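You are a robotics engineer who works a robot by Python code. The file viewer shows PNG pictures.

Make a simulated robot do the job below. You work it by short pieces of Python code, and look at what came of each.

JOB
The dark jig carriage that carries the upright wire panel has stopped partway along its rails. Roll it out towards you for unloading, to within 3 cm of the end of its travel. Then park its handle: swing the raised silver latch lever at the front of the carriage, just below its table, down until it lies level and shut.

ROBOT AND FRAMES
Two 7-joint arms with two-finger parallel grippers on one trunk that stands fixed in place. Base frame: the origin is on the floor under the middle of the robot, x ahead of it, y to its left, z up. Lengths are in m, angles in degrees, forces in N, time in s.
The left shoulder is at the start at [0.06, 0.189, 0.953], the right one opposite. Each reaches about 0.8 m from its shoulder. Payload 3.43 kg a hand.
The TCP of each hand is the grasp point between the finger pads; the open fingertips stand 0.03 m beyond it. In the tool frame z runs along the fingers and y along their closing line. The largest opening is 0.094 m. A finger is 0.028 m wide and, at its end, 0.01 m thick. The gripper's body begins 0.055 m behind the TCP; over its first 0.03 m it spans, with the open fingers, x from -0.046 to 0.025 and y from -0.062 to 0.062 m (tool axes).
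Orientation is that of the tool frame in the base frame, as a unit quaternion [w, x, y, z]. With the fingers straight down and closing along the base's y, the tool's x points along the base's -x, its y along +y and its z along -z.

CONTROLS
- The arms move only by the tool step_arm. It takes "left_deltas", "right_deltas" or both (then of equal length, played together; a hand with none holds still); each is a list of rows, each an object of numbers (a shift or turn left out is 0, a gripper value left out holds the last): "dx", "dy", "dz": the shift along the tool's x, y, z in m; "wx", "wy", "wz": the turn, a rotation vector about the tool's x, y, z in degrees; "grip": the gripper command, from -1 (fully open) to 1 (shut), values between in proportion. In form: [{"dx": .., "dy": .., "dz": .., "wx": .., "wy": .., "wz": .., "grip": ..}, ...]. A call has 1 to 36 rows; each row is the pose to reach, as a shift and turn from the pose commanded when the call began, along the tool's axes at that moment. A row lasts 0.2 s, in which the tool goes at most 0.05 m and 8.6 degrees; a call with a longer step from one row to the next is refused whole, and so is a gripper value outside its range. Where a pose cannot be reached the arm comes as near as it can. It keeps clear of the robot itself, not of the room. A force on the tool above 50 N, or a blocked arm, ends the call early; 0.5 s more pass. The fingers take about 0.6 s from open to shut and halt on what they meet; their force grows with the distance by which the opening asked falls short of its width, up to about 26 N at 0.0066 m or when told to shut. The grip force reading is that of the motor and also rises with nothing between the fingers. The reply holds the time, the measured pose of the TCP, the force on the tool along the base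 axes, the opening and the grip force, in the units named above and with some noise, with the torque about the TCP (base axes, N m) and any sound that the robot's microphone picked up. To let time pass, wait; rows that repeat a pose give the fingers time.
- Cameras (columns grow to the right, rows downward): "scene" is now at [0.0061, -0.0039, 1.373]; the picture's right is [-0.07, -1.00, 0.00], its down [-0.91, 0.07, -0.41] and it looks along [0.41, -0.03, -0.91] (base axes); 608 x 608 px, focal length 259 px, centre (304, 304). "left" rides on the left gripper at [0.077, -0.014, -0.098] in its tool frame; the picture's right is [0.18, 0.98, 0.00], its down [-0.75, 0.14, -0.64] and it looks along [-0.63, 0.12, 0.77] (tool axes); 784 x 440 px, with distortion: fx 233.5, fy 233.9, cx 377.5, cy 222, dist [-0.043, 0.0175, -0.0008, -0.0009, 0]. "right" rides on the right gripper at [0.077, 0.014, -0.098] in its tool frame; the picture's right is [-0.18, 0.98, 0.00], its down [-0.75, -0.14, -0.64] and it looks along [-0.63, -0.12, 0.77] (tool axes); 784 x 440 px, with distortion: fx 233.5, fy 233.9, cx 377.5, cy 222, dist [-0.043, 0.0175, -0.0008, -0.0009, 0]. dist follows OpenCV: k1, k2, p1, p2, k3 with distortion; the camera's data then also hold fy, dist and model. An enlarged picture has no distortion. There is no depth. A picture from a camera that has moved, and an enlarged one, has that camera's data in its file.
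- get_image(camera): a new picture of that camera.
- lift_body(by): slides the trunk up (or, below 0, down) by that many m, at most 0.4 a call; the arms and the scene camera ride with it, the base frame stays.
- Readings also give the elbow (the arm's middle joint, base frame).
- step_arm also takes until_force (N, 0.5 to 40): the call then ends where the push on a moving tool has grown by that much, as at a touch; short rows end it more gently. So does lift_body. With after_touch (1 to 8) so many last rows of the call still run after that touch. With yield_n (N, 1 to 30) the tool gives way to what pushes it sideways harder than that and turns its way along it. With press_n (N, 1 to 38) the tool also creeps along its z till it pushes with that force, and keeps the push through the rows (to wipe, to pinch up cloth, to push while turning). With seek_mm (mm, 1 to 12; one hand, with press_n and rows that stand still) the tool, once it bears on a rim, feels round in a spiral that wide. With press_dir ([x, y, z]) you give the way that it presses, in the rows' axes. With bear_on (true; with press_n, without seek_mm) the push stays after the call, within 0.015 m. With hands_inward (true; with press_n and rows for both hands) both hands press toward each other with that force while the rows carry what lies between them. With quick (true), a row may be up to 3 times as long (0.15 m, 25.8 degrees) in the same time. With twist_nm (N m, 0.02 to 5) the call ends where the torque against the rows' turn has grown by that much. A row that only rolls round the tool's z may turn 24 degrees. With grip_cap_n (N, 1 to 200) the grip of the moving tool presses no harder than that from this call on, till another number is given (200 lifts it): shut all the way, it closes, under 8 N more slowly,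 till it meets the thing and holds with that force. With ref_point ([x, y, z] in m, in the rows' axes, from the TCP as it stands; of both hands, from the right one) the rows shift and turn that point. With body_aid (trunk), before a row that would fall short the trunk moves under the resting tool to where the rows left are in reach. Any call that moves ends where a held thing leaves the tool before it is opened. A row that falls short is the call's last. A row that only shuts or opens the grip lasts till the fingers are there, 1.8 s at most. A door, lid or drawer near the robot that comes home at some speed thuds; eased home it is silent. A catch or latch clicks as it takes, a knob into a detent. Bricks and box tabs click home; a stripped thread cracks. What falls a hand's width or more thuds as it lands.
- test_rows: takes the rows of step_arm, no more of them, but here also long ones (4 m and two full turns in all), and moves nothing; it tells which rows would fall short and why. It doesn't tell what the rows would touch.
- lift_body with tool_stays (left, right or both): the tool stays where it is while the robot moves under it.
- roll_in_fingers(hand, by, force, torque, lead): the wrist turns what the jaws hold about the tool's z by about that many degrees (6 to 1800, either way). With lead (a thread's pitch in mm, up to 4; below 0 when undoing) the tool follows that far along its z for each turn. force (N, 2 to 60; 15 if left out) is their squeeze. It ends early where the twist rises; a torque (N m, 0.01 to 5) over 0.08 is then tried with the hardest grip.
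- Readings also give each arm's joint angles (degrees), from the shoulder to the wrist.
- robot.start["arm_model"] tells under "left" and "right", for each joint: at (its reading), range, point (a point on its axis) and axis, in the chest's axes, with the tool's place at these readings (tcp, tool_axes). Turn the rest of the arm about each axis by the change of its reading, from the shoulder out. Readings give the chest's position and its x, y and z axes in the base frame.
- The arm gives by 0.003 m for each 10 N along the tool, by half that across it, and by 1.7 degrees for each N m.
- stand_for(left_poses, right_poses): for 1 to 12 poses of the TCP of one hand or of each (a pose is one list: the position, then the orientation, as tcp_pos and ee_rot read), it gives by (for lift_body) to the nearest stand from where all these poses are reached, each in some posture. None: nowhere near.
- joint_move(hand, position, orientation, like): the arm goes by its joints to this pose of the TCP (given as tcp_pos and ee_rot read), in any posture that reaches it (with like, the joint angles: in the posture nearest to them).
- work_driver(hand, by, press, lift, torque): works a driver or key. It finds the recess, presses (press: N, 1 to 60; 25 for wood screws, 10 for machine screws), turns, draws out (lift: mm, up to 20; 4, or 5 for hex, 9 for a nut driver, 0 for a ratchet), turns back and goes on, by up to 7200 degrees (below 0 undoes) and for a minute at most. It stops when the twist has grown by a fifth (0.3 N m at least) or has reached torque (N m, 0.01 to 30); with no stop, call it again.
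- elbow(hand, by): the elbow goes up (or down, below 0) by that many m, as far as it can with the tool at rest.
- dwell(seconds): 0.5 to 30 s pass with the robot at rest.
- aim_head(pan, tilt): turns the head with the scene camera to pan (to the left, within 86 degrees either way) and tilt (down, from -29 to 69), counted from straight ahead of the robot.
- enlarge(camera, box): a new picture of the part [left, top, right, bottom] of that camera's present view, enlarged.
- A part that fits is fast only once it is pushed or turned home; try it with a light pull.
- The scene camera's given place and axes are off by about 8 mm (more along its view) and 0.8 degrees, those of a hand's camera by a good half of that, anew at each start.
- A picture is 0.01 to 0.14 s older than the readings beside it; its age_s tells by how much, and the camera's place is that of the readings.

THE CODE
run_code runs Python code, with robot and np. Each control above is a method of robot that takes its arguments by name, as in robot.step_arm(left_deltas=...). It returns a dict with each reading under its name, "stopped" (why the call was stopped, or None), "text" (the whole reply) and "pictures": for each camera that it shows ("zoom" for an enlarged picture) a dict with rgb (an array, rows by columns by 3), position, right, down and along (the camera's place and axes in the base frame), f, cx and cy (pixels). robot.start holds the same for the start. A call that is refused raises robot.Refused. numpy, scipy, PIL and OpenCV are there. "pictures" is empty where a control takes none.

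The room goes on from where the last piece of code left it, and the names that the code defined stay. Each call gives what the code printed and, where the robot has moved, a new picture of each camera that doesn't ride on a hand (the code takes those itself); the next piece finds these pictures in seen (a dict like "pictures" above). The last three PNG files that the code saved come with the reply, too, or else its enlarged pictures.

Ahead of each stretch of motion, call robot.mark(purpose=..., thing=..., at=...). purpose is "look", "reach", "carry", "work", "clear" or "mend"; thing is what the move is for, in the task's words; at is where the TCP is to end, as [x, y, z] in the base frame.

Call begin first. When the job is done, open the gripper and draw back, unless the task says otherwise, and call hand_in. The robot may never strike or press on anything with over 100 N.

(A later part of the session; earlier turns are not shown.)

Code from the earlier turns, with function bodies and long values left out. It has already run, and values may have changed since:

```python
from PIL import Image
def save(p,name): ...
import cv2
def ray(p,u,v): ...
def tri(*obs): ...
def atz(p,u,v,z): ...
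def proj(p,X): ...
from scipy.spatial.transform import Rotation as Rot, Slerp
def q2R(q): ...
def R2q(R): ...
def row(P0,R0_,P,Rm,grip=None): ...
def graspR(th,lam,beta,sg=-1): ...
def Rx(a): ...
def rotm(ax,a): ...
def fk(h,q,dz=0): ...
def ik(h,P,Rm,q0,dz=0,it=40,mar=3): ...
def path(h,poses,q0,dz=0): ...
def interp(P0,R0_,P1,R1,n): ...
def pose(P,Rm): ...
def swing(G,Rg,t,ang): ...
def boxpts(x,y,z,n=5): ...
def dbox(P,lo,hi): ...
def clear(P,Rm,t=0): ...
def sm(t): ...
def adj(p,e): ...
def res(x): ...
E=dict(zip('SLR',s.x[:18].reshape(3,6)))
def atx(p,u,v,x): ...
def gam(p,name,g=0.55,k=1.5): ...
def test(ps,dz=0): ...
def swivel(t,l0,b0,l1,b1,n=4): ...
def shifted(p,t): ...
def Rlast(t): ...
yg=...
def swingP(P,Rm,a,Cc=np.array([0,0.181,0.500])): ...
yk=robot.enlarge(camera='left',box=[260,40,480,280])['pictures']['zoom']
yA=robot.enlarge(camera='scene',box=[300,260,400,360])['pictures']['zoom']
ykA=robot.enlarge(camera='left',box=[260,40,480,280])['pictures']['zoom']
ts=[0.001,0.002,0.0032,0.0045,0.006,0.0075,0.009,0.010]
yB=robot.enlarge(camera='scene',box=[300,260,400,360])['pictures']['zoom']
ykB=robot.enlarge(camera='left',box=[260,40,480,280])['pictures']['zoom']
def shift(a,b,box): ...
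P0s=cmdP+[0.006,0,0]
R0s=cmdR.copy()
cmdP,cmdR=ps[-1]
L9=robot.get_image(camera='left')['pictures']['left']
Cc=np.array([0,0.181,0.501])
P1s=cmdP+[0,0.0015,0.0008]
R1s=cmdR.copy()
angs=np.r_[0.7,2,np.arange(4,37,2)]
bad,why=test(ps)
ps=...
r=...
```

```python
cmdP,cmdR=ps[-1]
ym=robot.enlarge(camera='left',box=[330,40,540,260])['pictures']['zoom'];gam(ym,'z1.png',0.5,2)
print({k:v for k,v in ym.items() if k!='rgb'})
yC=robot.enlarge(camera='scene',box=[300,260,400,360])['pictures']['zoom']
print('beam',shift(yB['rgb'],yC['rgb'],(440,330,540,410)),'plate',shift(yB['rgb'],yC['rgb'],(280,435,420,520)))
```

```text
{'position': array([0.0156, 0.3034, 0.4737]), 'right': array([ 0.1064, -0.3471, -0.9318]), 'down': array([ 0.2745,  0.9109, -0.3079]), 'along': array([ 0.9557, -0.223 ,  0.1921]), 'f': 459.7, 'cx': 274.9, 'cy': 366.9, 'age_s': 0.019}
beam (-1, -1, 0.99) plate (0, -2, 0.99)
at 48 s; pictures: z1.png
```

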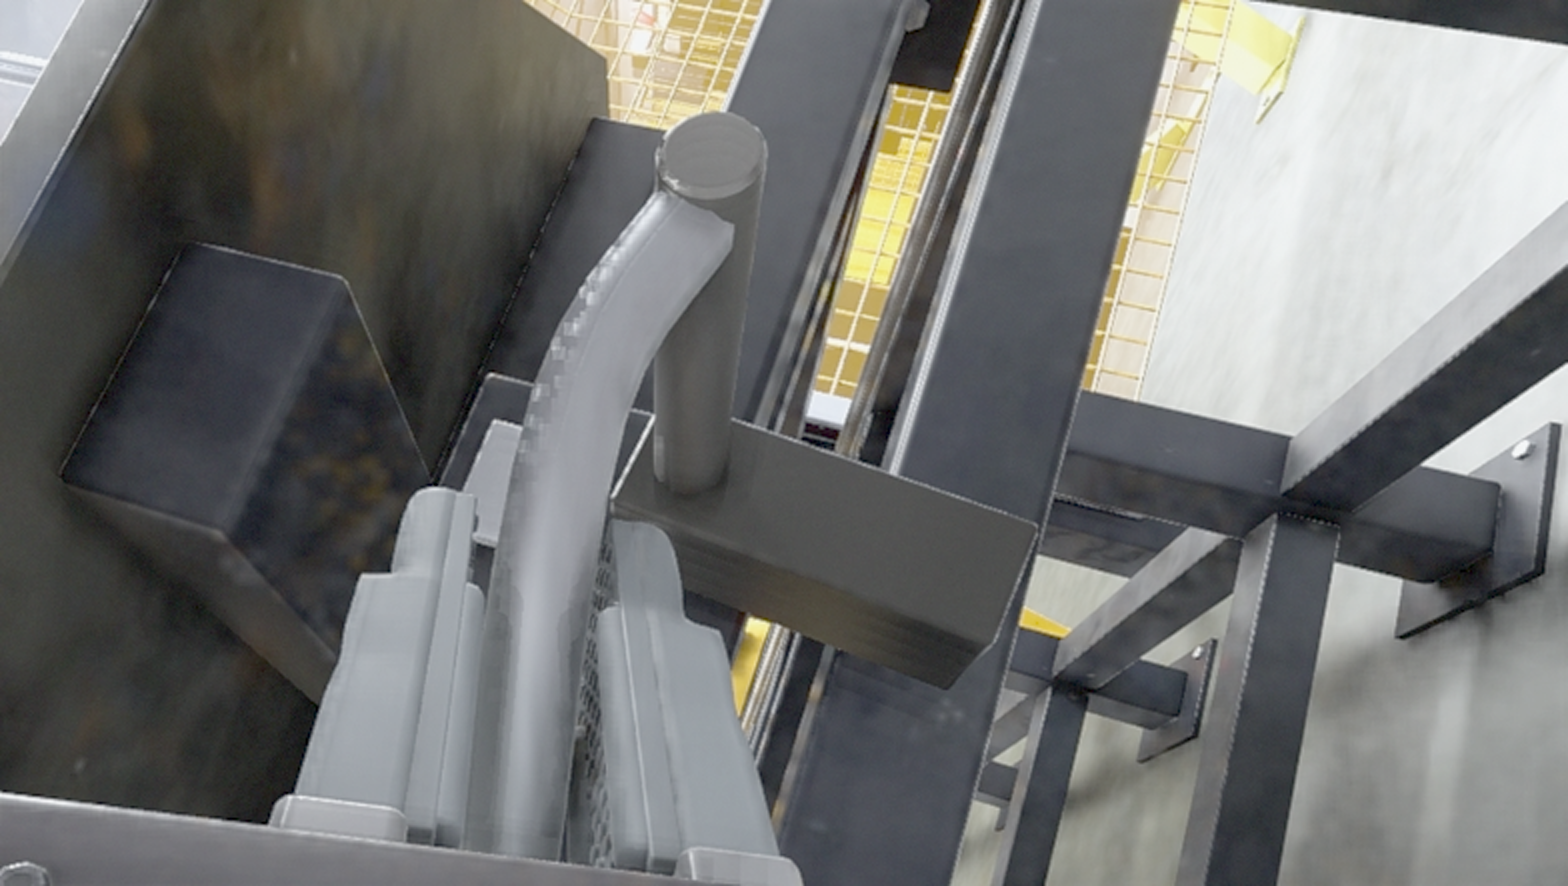

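```python
def angle(p,a,b,x,k=2):
    A=atx(p,a[0]/k,a[1]/k,x);B=atx(p,b[0]/k,b[1]/k,x);d=B-A;return round(float(np.degrees(np.arctan2(d[2],d[1]))),1),A,B
ym_=adj(ym,E['L']);yk_=adj(yk,E['L'])
print('block now',angle(ym_,(735,420),(1036,523),0.218),angle(ym_,(612,512),(993,643),0.218))
print('crossbeam now',angle(ym_,(1179,0),(952,880),0.297))
print('block raised',angle(yk_,(966,379),(1251,472),0.218),angle(yk_,(857,456),(1209,584),0.218))
print('crossbeam raised',angle(yk_,(300,78),(1560,454),0.297))
print('shaft',atx(ym_,711/2,152/2,0.1258))
for u,v in [(695,215),(610,330),(560,480),(540,650),(528,840)]:print('lever',atx(ym_,u/2,v/2,0.136))
# options for the last degrees
for back in (0,2,4):
    pp=[(swingP(cmdP,cmdR,a,Cc)[0],Rx(back*a/9)@cmdR) for a in (1.5,3,4.5,6,7.5,9)]
    print(back,test(pp))
pp=[swingP(cmdP,cmdR,a,Cc) for a in (1.5,3,4.5,6,7.5,9)]
for dz in (-0.03,-0.06,-0.1):print(dz,test([(cmdP,cmdR)]+pp,dz))
```

```text
block now (-84.6, array([0.218 , 0.1623, 0.4931]), array([0.218 , 0.1695, 0.4173])) (-86.3, array([0.218 , 0.1962, 0.5144]), array([0.218 , 0.2023, 0.4196]))
crossbeam now (-0.2, array([ 0.297 , -0.1169,  0.396 ]), array([0.297 , 0.2408, 0.3949]))
block raised (-0.1, array([0.218 , 0.1843, 0.4816]), array([0.218 , 0.2618, 0.4814])) (0.2, array([0.218 , 0.1662, 0.5144]), array([0.218 , 0.2618, 0.5147]))
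crossbeam raised (-0.2, array([ 0.297 , -0.1891,  0.3854]), array([0.297 , 0.3676, 0.3832]))
shaft [0.1258 0.1807 0.4998]
lever [0.136  0.183  0.5012]
lever [0.136  0.2082 0.5073]
lever [0.136  0.2361 0.5056]
lever [0.136  0.2633 0.4988]
lever [0.136  0.29   0.4905]
0 ([1, 2, 3, 4, 5, 6], 'joint 6 at its end (1 is at the shoulder)')
2 ([1, 2, 3, 4, 5, 6], 'joint 6 at its end (1 is at the shoulder)')
4 ([], 'ok')
-0.03 ([6, 7], 'joint 6 at its end (1 is at the shoulder)')
-0.06 ([], 'ok')
-0.1 ([], 'ok')
at 48 s; pictures: scene
```

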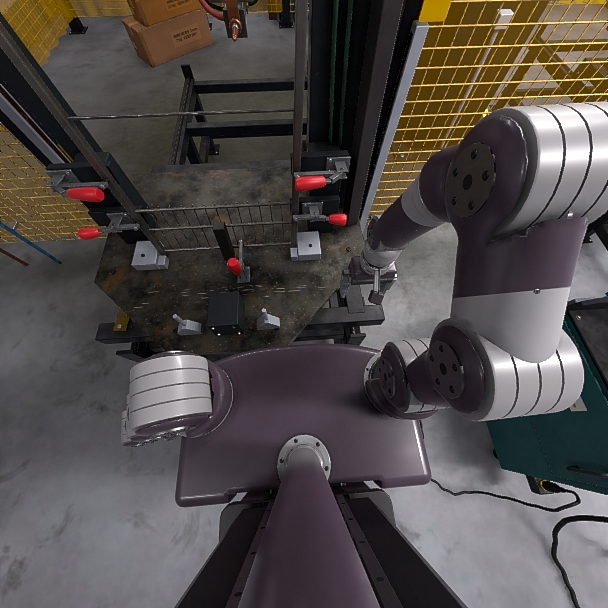

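```python
g=1-2*0.036/0.094
ds=np.r_[0.001,0.0025,np.arange(0.0045,0.0211,0.002)]
pp=[(cmdP+[0,-0.002*d/0.02,-d],Rx(8*min(1,0.1+d/0.02))@cmdR) for d in ds]
bad,why=test(pp);print(bad,why)
if not bad:
    robot.mark(purpose='work',thing='silver latch lever, pressed home',at=[float(x) for x in cmdP+[0,-0.001,-0.014]])
    rows=[row(cmdP,cmdR,cmdP,cmdR,g)]+[row(cmdP,cmdR,P,Rm,g) for P,Rm in pp]
    r=robot.step_arm(left_deltas=rows,until_force=9);print(r['stopped']);print(r['text'])
    yn=robot.enlarge(camera='left',box=[330,40,540,260])['pictures']['zoom'];gam(yn,'z1.png',0.5,2)
```

```text
[] ok
stopped in row 11 (left hand): the force on the tool changed by as much as was asked; the commanded pose now lies on the row's line, as far along as the tool got
clock: 51.3
left_tcp_pos: [0.1337, 0.2695, 0.4819]
left_ee_rot: [-0.291, 0.142, -0.589, 0.74]
left_wrist_force: [-0.1, 4.6, 5.5]
left_torque: [-0.33, -0.01, -0.02]
left_width: 0.0371
left_finger_force: 3.0
left_joint angles: [99.1, 145.3, -12.5, 41.4, -153.2, -110.6, 84.8]
left_elbow: [0.0361, 0.3707, 0.6948]
right_tcp_pos: [0.3058, -0.1812, 0.786]
right_ee_rot: [-0.001, 0.001, 1.0, -0.001]
right_wrist_force: [-0.2, -1.8, 0.0]
right_torque: [-0.01, 0.0, 0.0]
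right_width: 0.0941
right_finger_force: 0.1
right_joint angles: [-1.6, -6.0, 42.2, 120.0, -0.1, 23.8, 1.7]
right_elbow: [0.1653, -0.1869, 1.2259]
left joints allow a turn about the tool's z of: [250.0, -80.0]
trunk travel left (down, up): [-0.531, 0.459]
chest position: [0.0006, 0.001, 0.9574]
chest axes: [[1.0, -0.0001, 0.0001], [0.0001, 1.0, -0.0007], [-0.0001, 0.0007, 1.0]]
head pan, tilt: [-4.1, 65.8]
heard: click
stopped in row 11 (left hand): the force on the tool changed by as much as was asked; the commanded pose now lies on the row's line, as far along as the tool got
at 51 s; pictures: scene, z1.png
```

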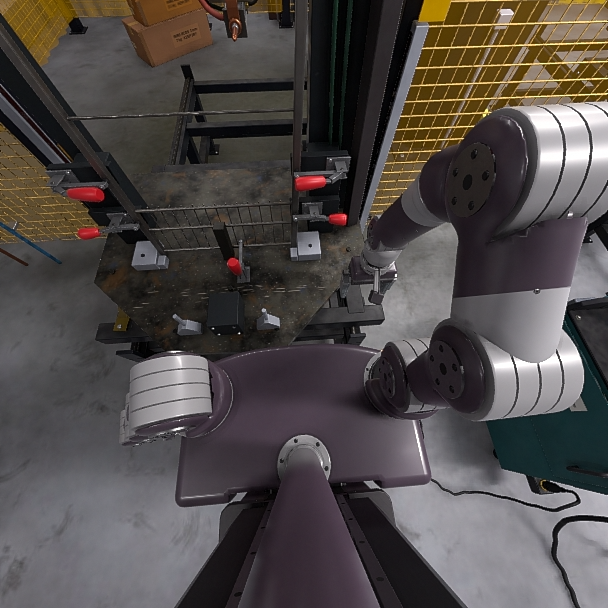

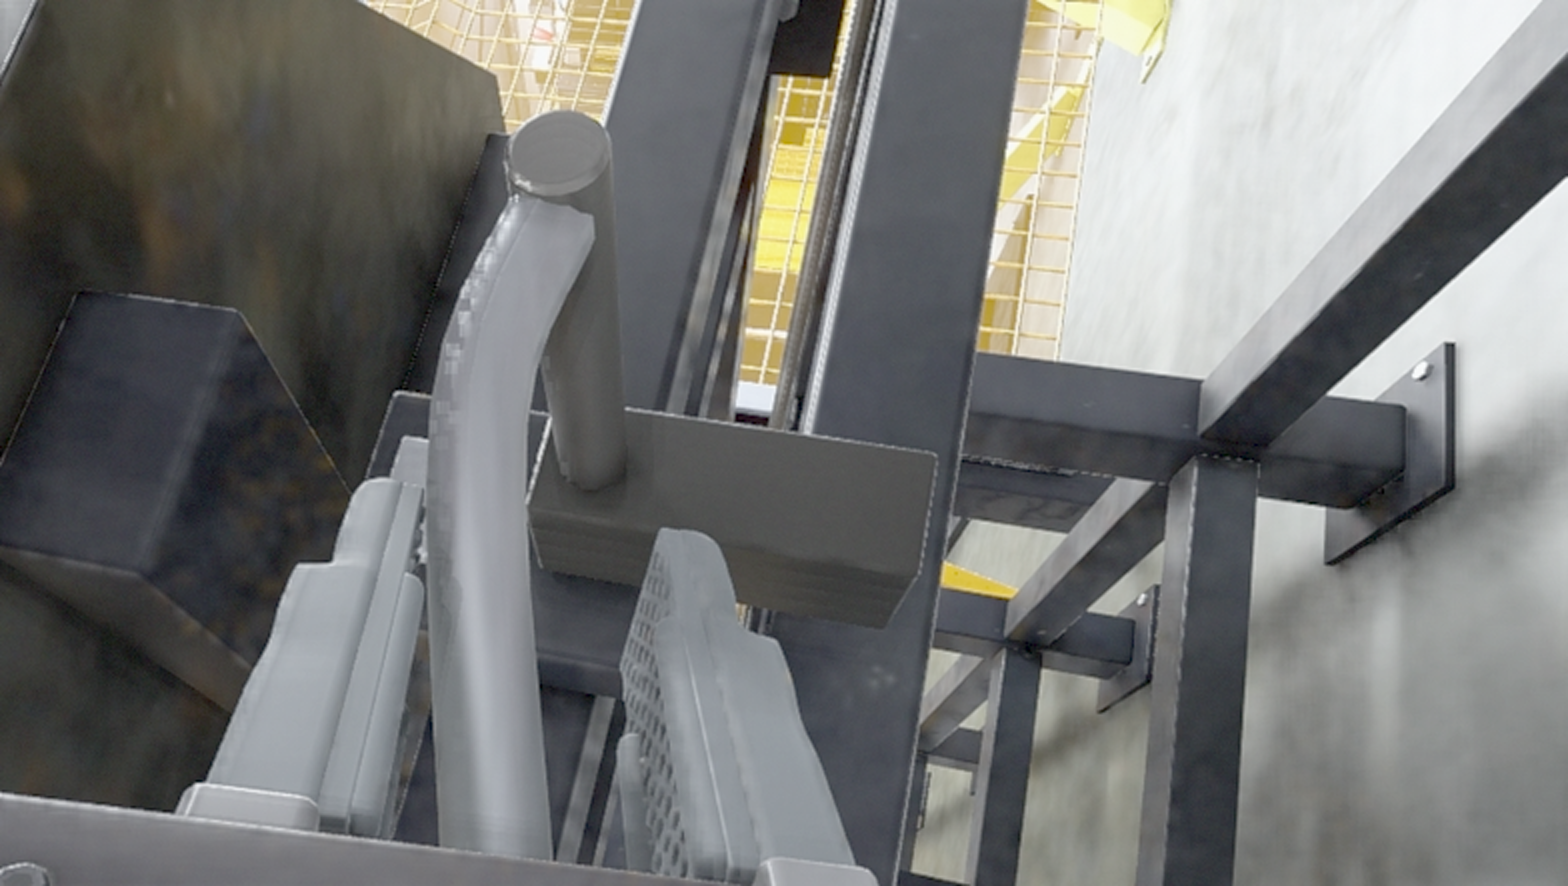

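```python
yn_=adj(yn,E['L'])
print('block now',angle(yn_,(626,408),(936,453),0.218))
cmdP=np.array(r['left_tcp_pos']);cmdR=q2R(r['left_ee_rot'])
zt=cmdR[:,2].copy();zt[2]=0;zt/=np.linalg.norm(zt)
pp=[];gs=[]
for d,g in zip([0.002,0.010,0.025,0.045,0.068,0.09,0.108,0.12,0.125],[-0.3,-0.8,-1,-1,-1,-1,-1,-1,-1]):
    s=np.clip((d-0.045)/0.08,0,1)
    pp.append((cmdP-d*zt+[0,0,0.003+0.008*min(1,d/0.045)+0.05*s**1.5],Rx(4*min(1,d/0.045)+14*s)@cmdR));gs.append(g)
bad,why=test(pp);print(bad,why,pp[-1][0])
if not bad:
    robot.mark(purpose='clear',thing='silver latch lever',at=[float(x) for x in pp[-1][0]])
    r=robot.step_arm(left_deltas=[row(cmdP,cmdR,P,Rm,g) for (P,Rm),g in zip(pp,gs)]);print(r['stopped']);print(r['text'])
    L11=robot.get_image(camera='left')['pictures']['left'];gam(L11,'l.png',0.55,1.5)
    yD=robot.enlarge(camera='scene',box=[300,260,400,360])['pictures']['zoom'];gam(yD,'z1.png',0.55,1)
    print('beam',shift(yB['rgb'],yD['rgb'],(440,330,540,410)),'plate',shift(yB['rgb'],yD['rgb'],(280,435,420,520)))
```

```text
block now (-90.2, array([0.218 , 0.1625, 0.4926]), array([0.218 , 0.1622, 0.4151]))
[] ok [0.06196456 0.37186712 0.5429    ]
None
clock: 53.6
left_tcp_pos: [0.0625, 0.3716, 0.5462]
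left_ee_rot: [0.308, -0.096, 0.701, -0.636]
left_wrist_force: [0.0, -1.0, 0.0]
left_torque: [-0.01, 0.02, -0.03]
left_width: 0.0937
left_finger_force: 0.0
left_joint angles: [107.4, 119.1, -13.3, 62.7, -163.6, -101.0, 75.1]
left_elbow: [-0.023, 0.4585, 0.8042]
right_tcp_pos: [0.3056, -0.1808, 0.7861]
right_ee_rot: [-0.001, 0.001, 1.0, -0.001]
right_wrist_force: [0.3, 0.0, -0.2]
right_torque: [-0.01, -0.02, 0.02]
right_width: 0.0941
right_finger_force: 0.1
right_joint angles: [-1.6, -6.0, 42.2, 120.0, -0.1, 23.8, 1.7]
right_elbow: [0.1653, -0.1869, 1.2259]
left joints allow a turn about the tool's z of: [240.0, -90.0]
trunk travel left (down, up): [-0.531, 0.459]
chest position: [0.0004, 0.0014, 0.9575]
chest axes: [[1.0, 0.0, 0.0003], [0.0, 1.0, -0.0012], [-0.0003, 0.0012, 1.0]]
head pan, tilt: [-4.1, 65.8]
beam (-1, -1, 0.99) plate (0, -2, 0.99)
at 54 s; pictures: scene, l.png, z1.png
```

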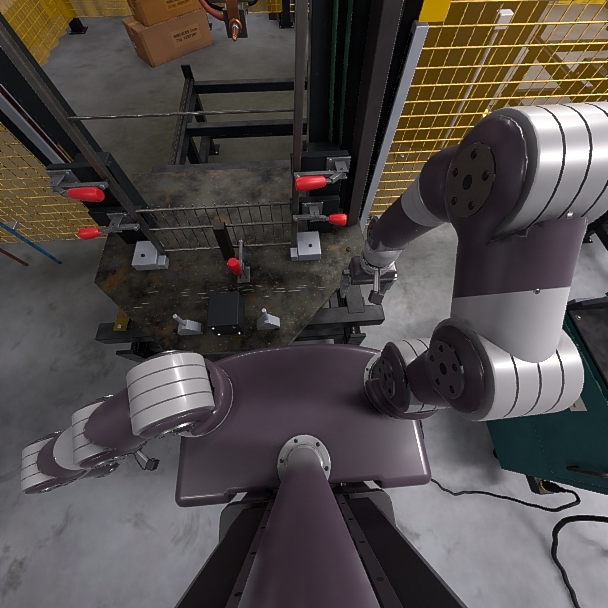

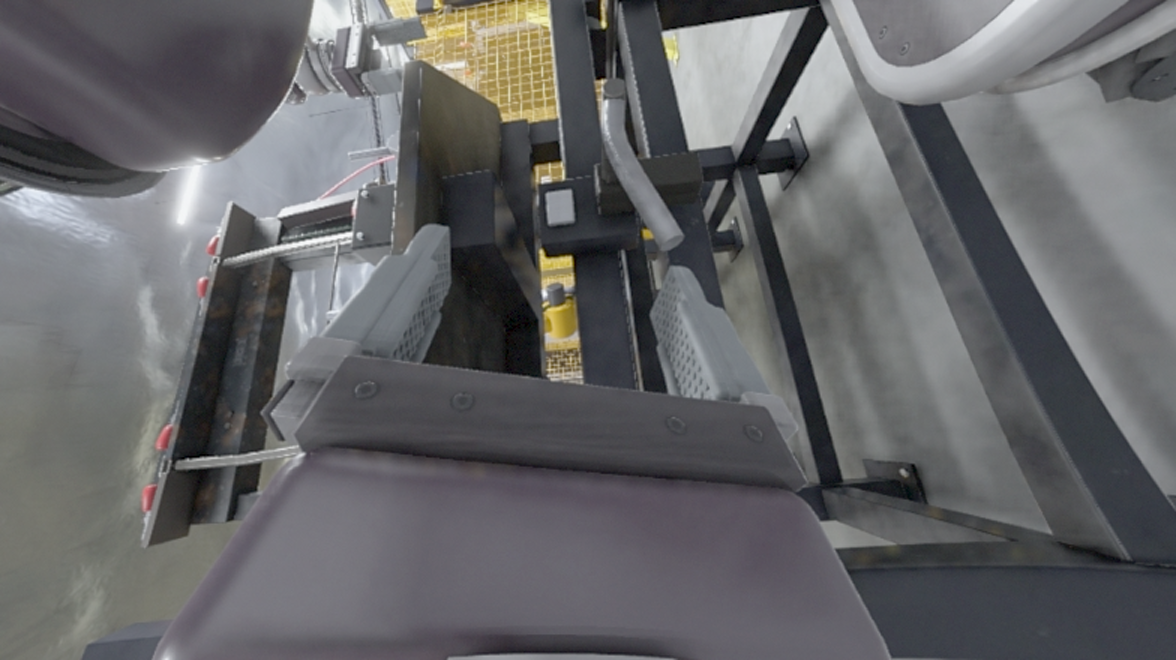

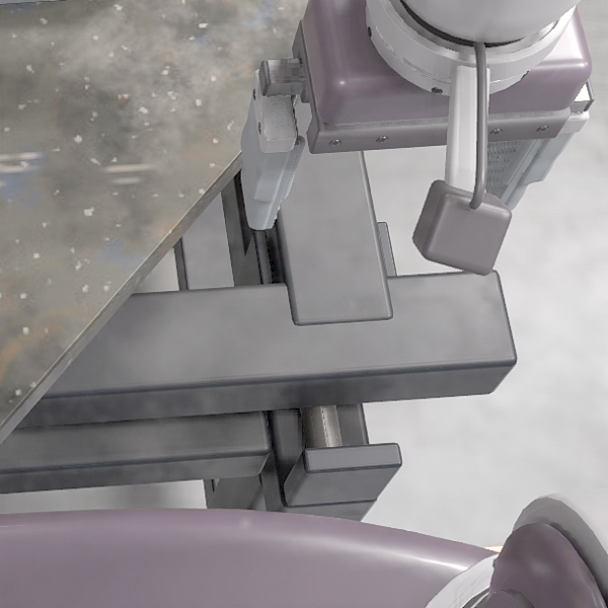

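```python
yo=robot.enlarge(camera='left',box=[340,30,500,190])['pictures']['zoom'];yo_=adj(yo,E['L'])
im=np.clip((yo['rgb']/255.)**0.5*255,0,255).astype('uint8');im=cv2.resize(im,None,fx=1.5,fy=1.5,interpolation=cv2.INTER_CUBIC)
Cs=np.array([0,0.1807,0.4998]);tip=np.array([0.136,0.2059-0.0016,0.6216+0.001])
for a,c in ((90,(0,255,0)),(80,(255,0,0))):
    u=1.5*proj(yo_,Cs+Rx(-a)@(tip-Cs));cv2.circle(im,(int(u[0]),int(u[1])),5,c,-1)
for X in [(0.218,0.1622,0.4151),(0.218,0.1625,0.4926)]:
    u=1.5*proj(yo_,X);cv2.circle(im,(int(u[0]),int(u[1])),4,(0,255,0),-1)
Image.fromarray(im).save('z1.png')
```

```text
at 54 s; pictures: z1.png
```

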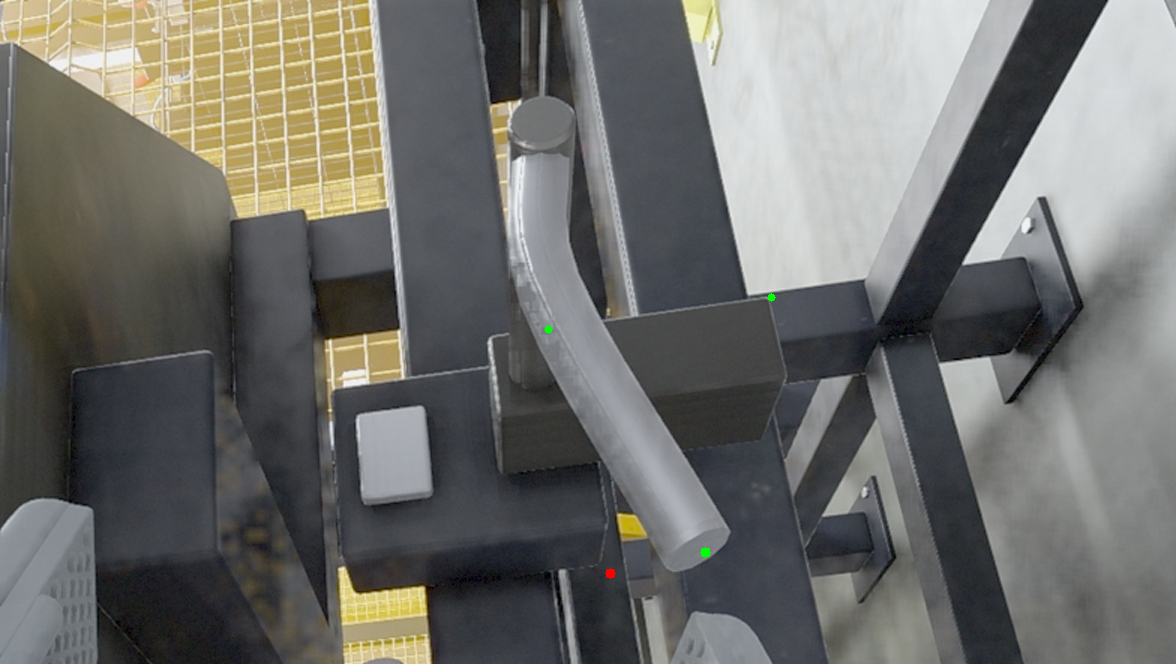

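Request:
hand_in()

```text
Handed in.
```

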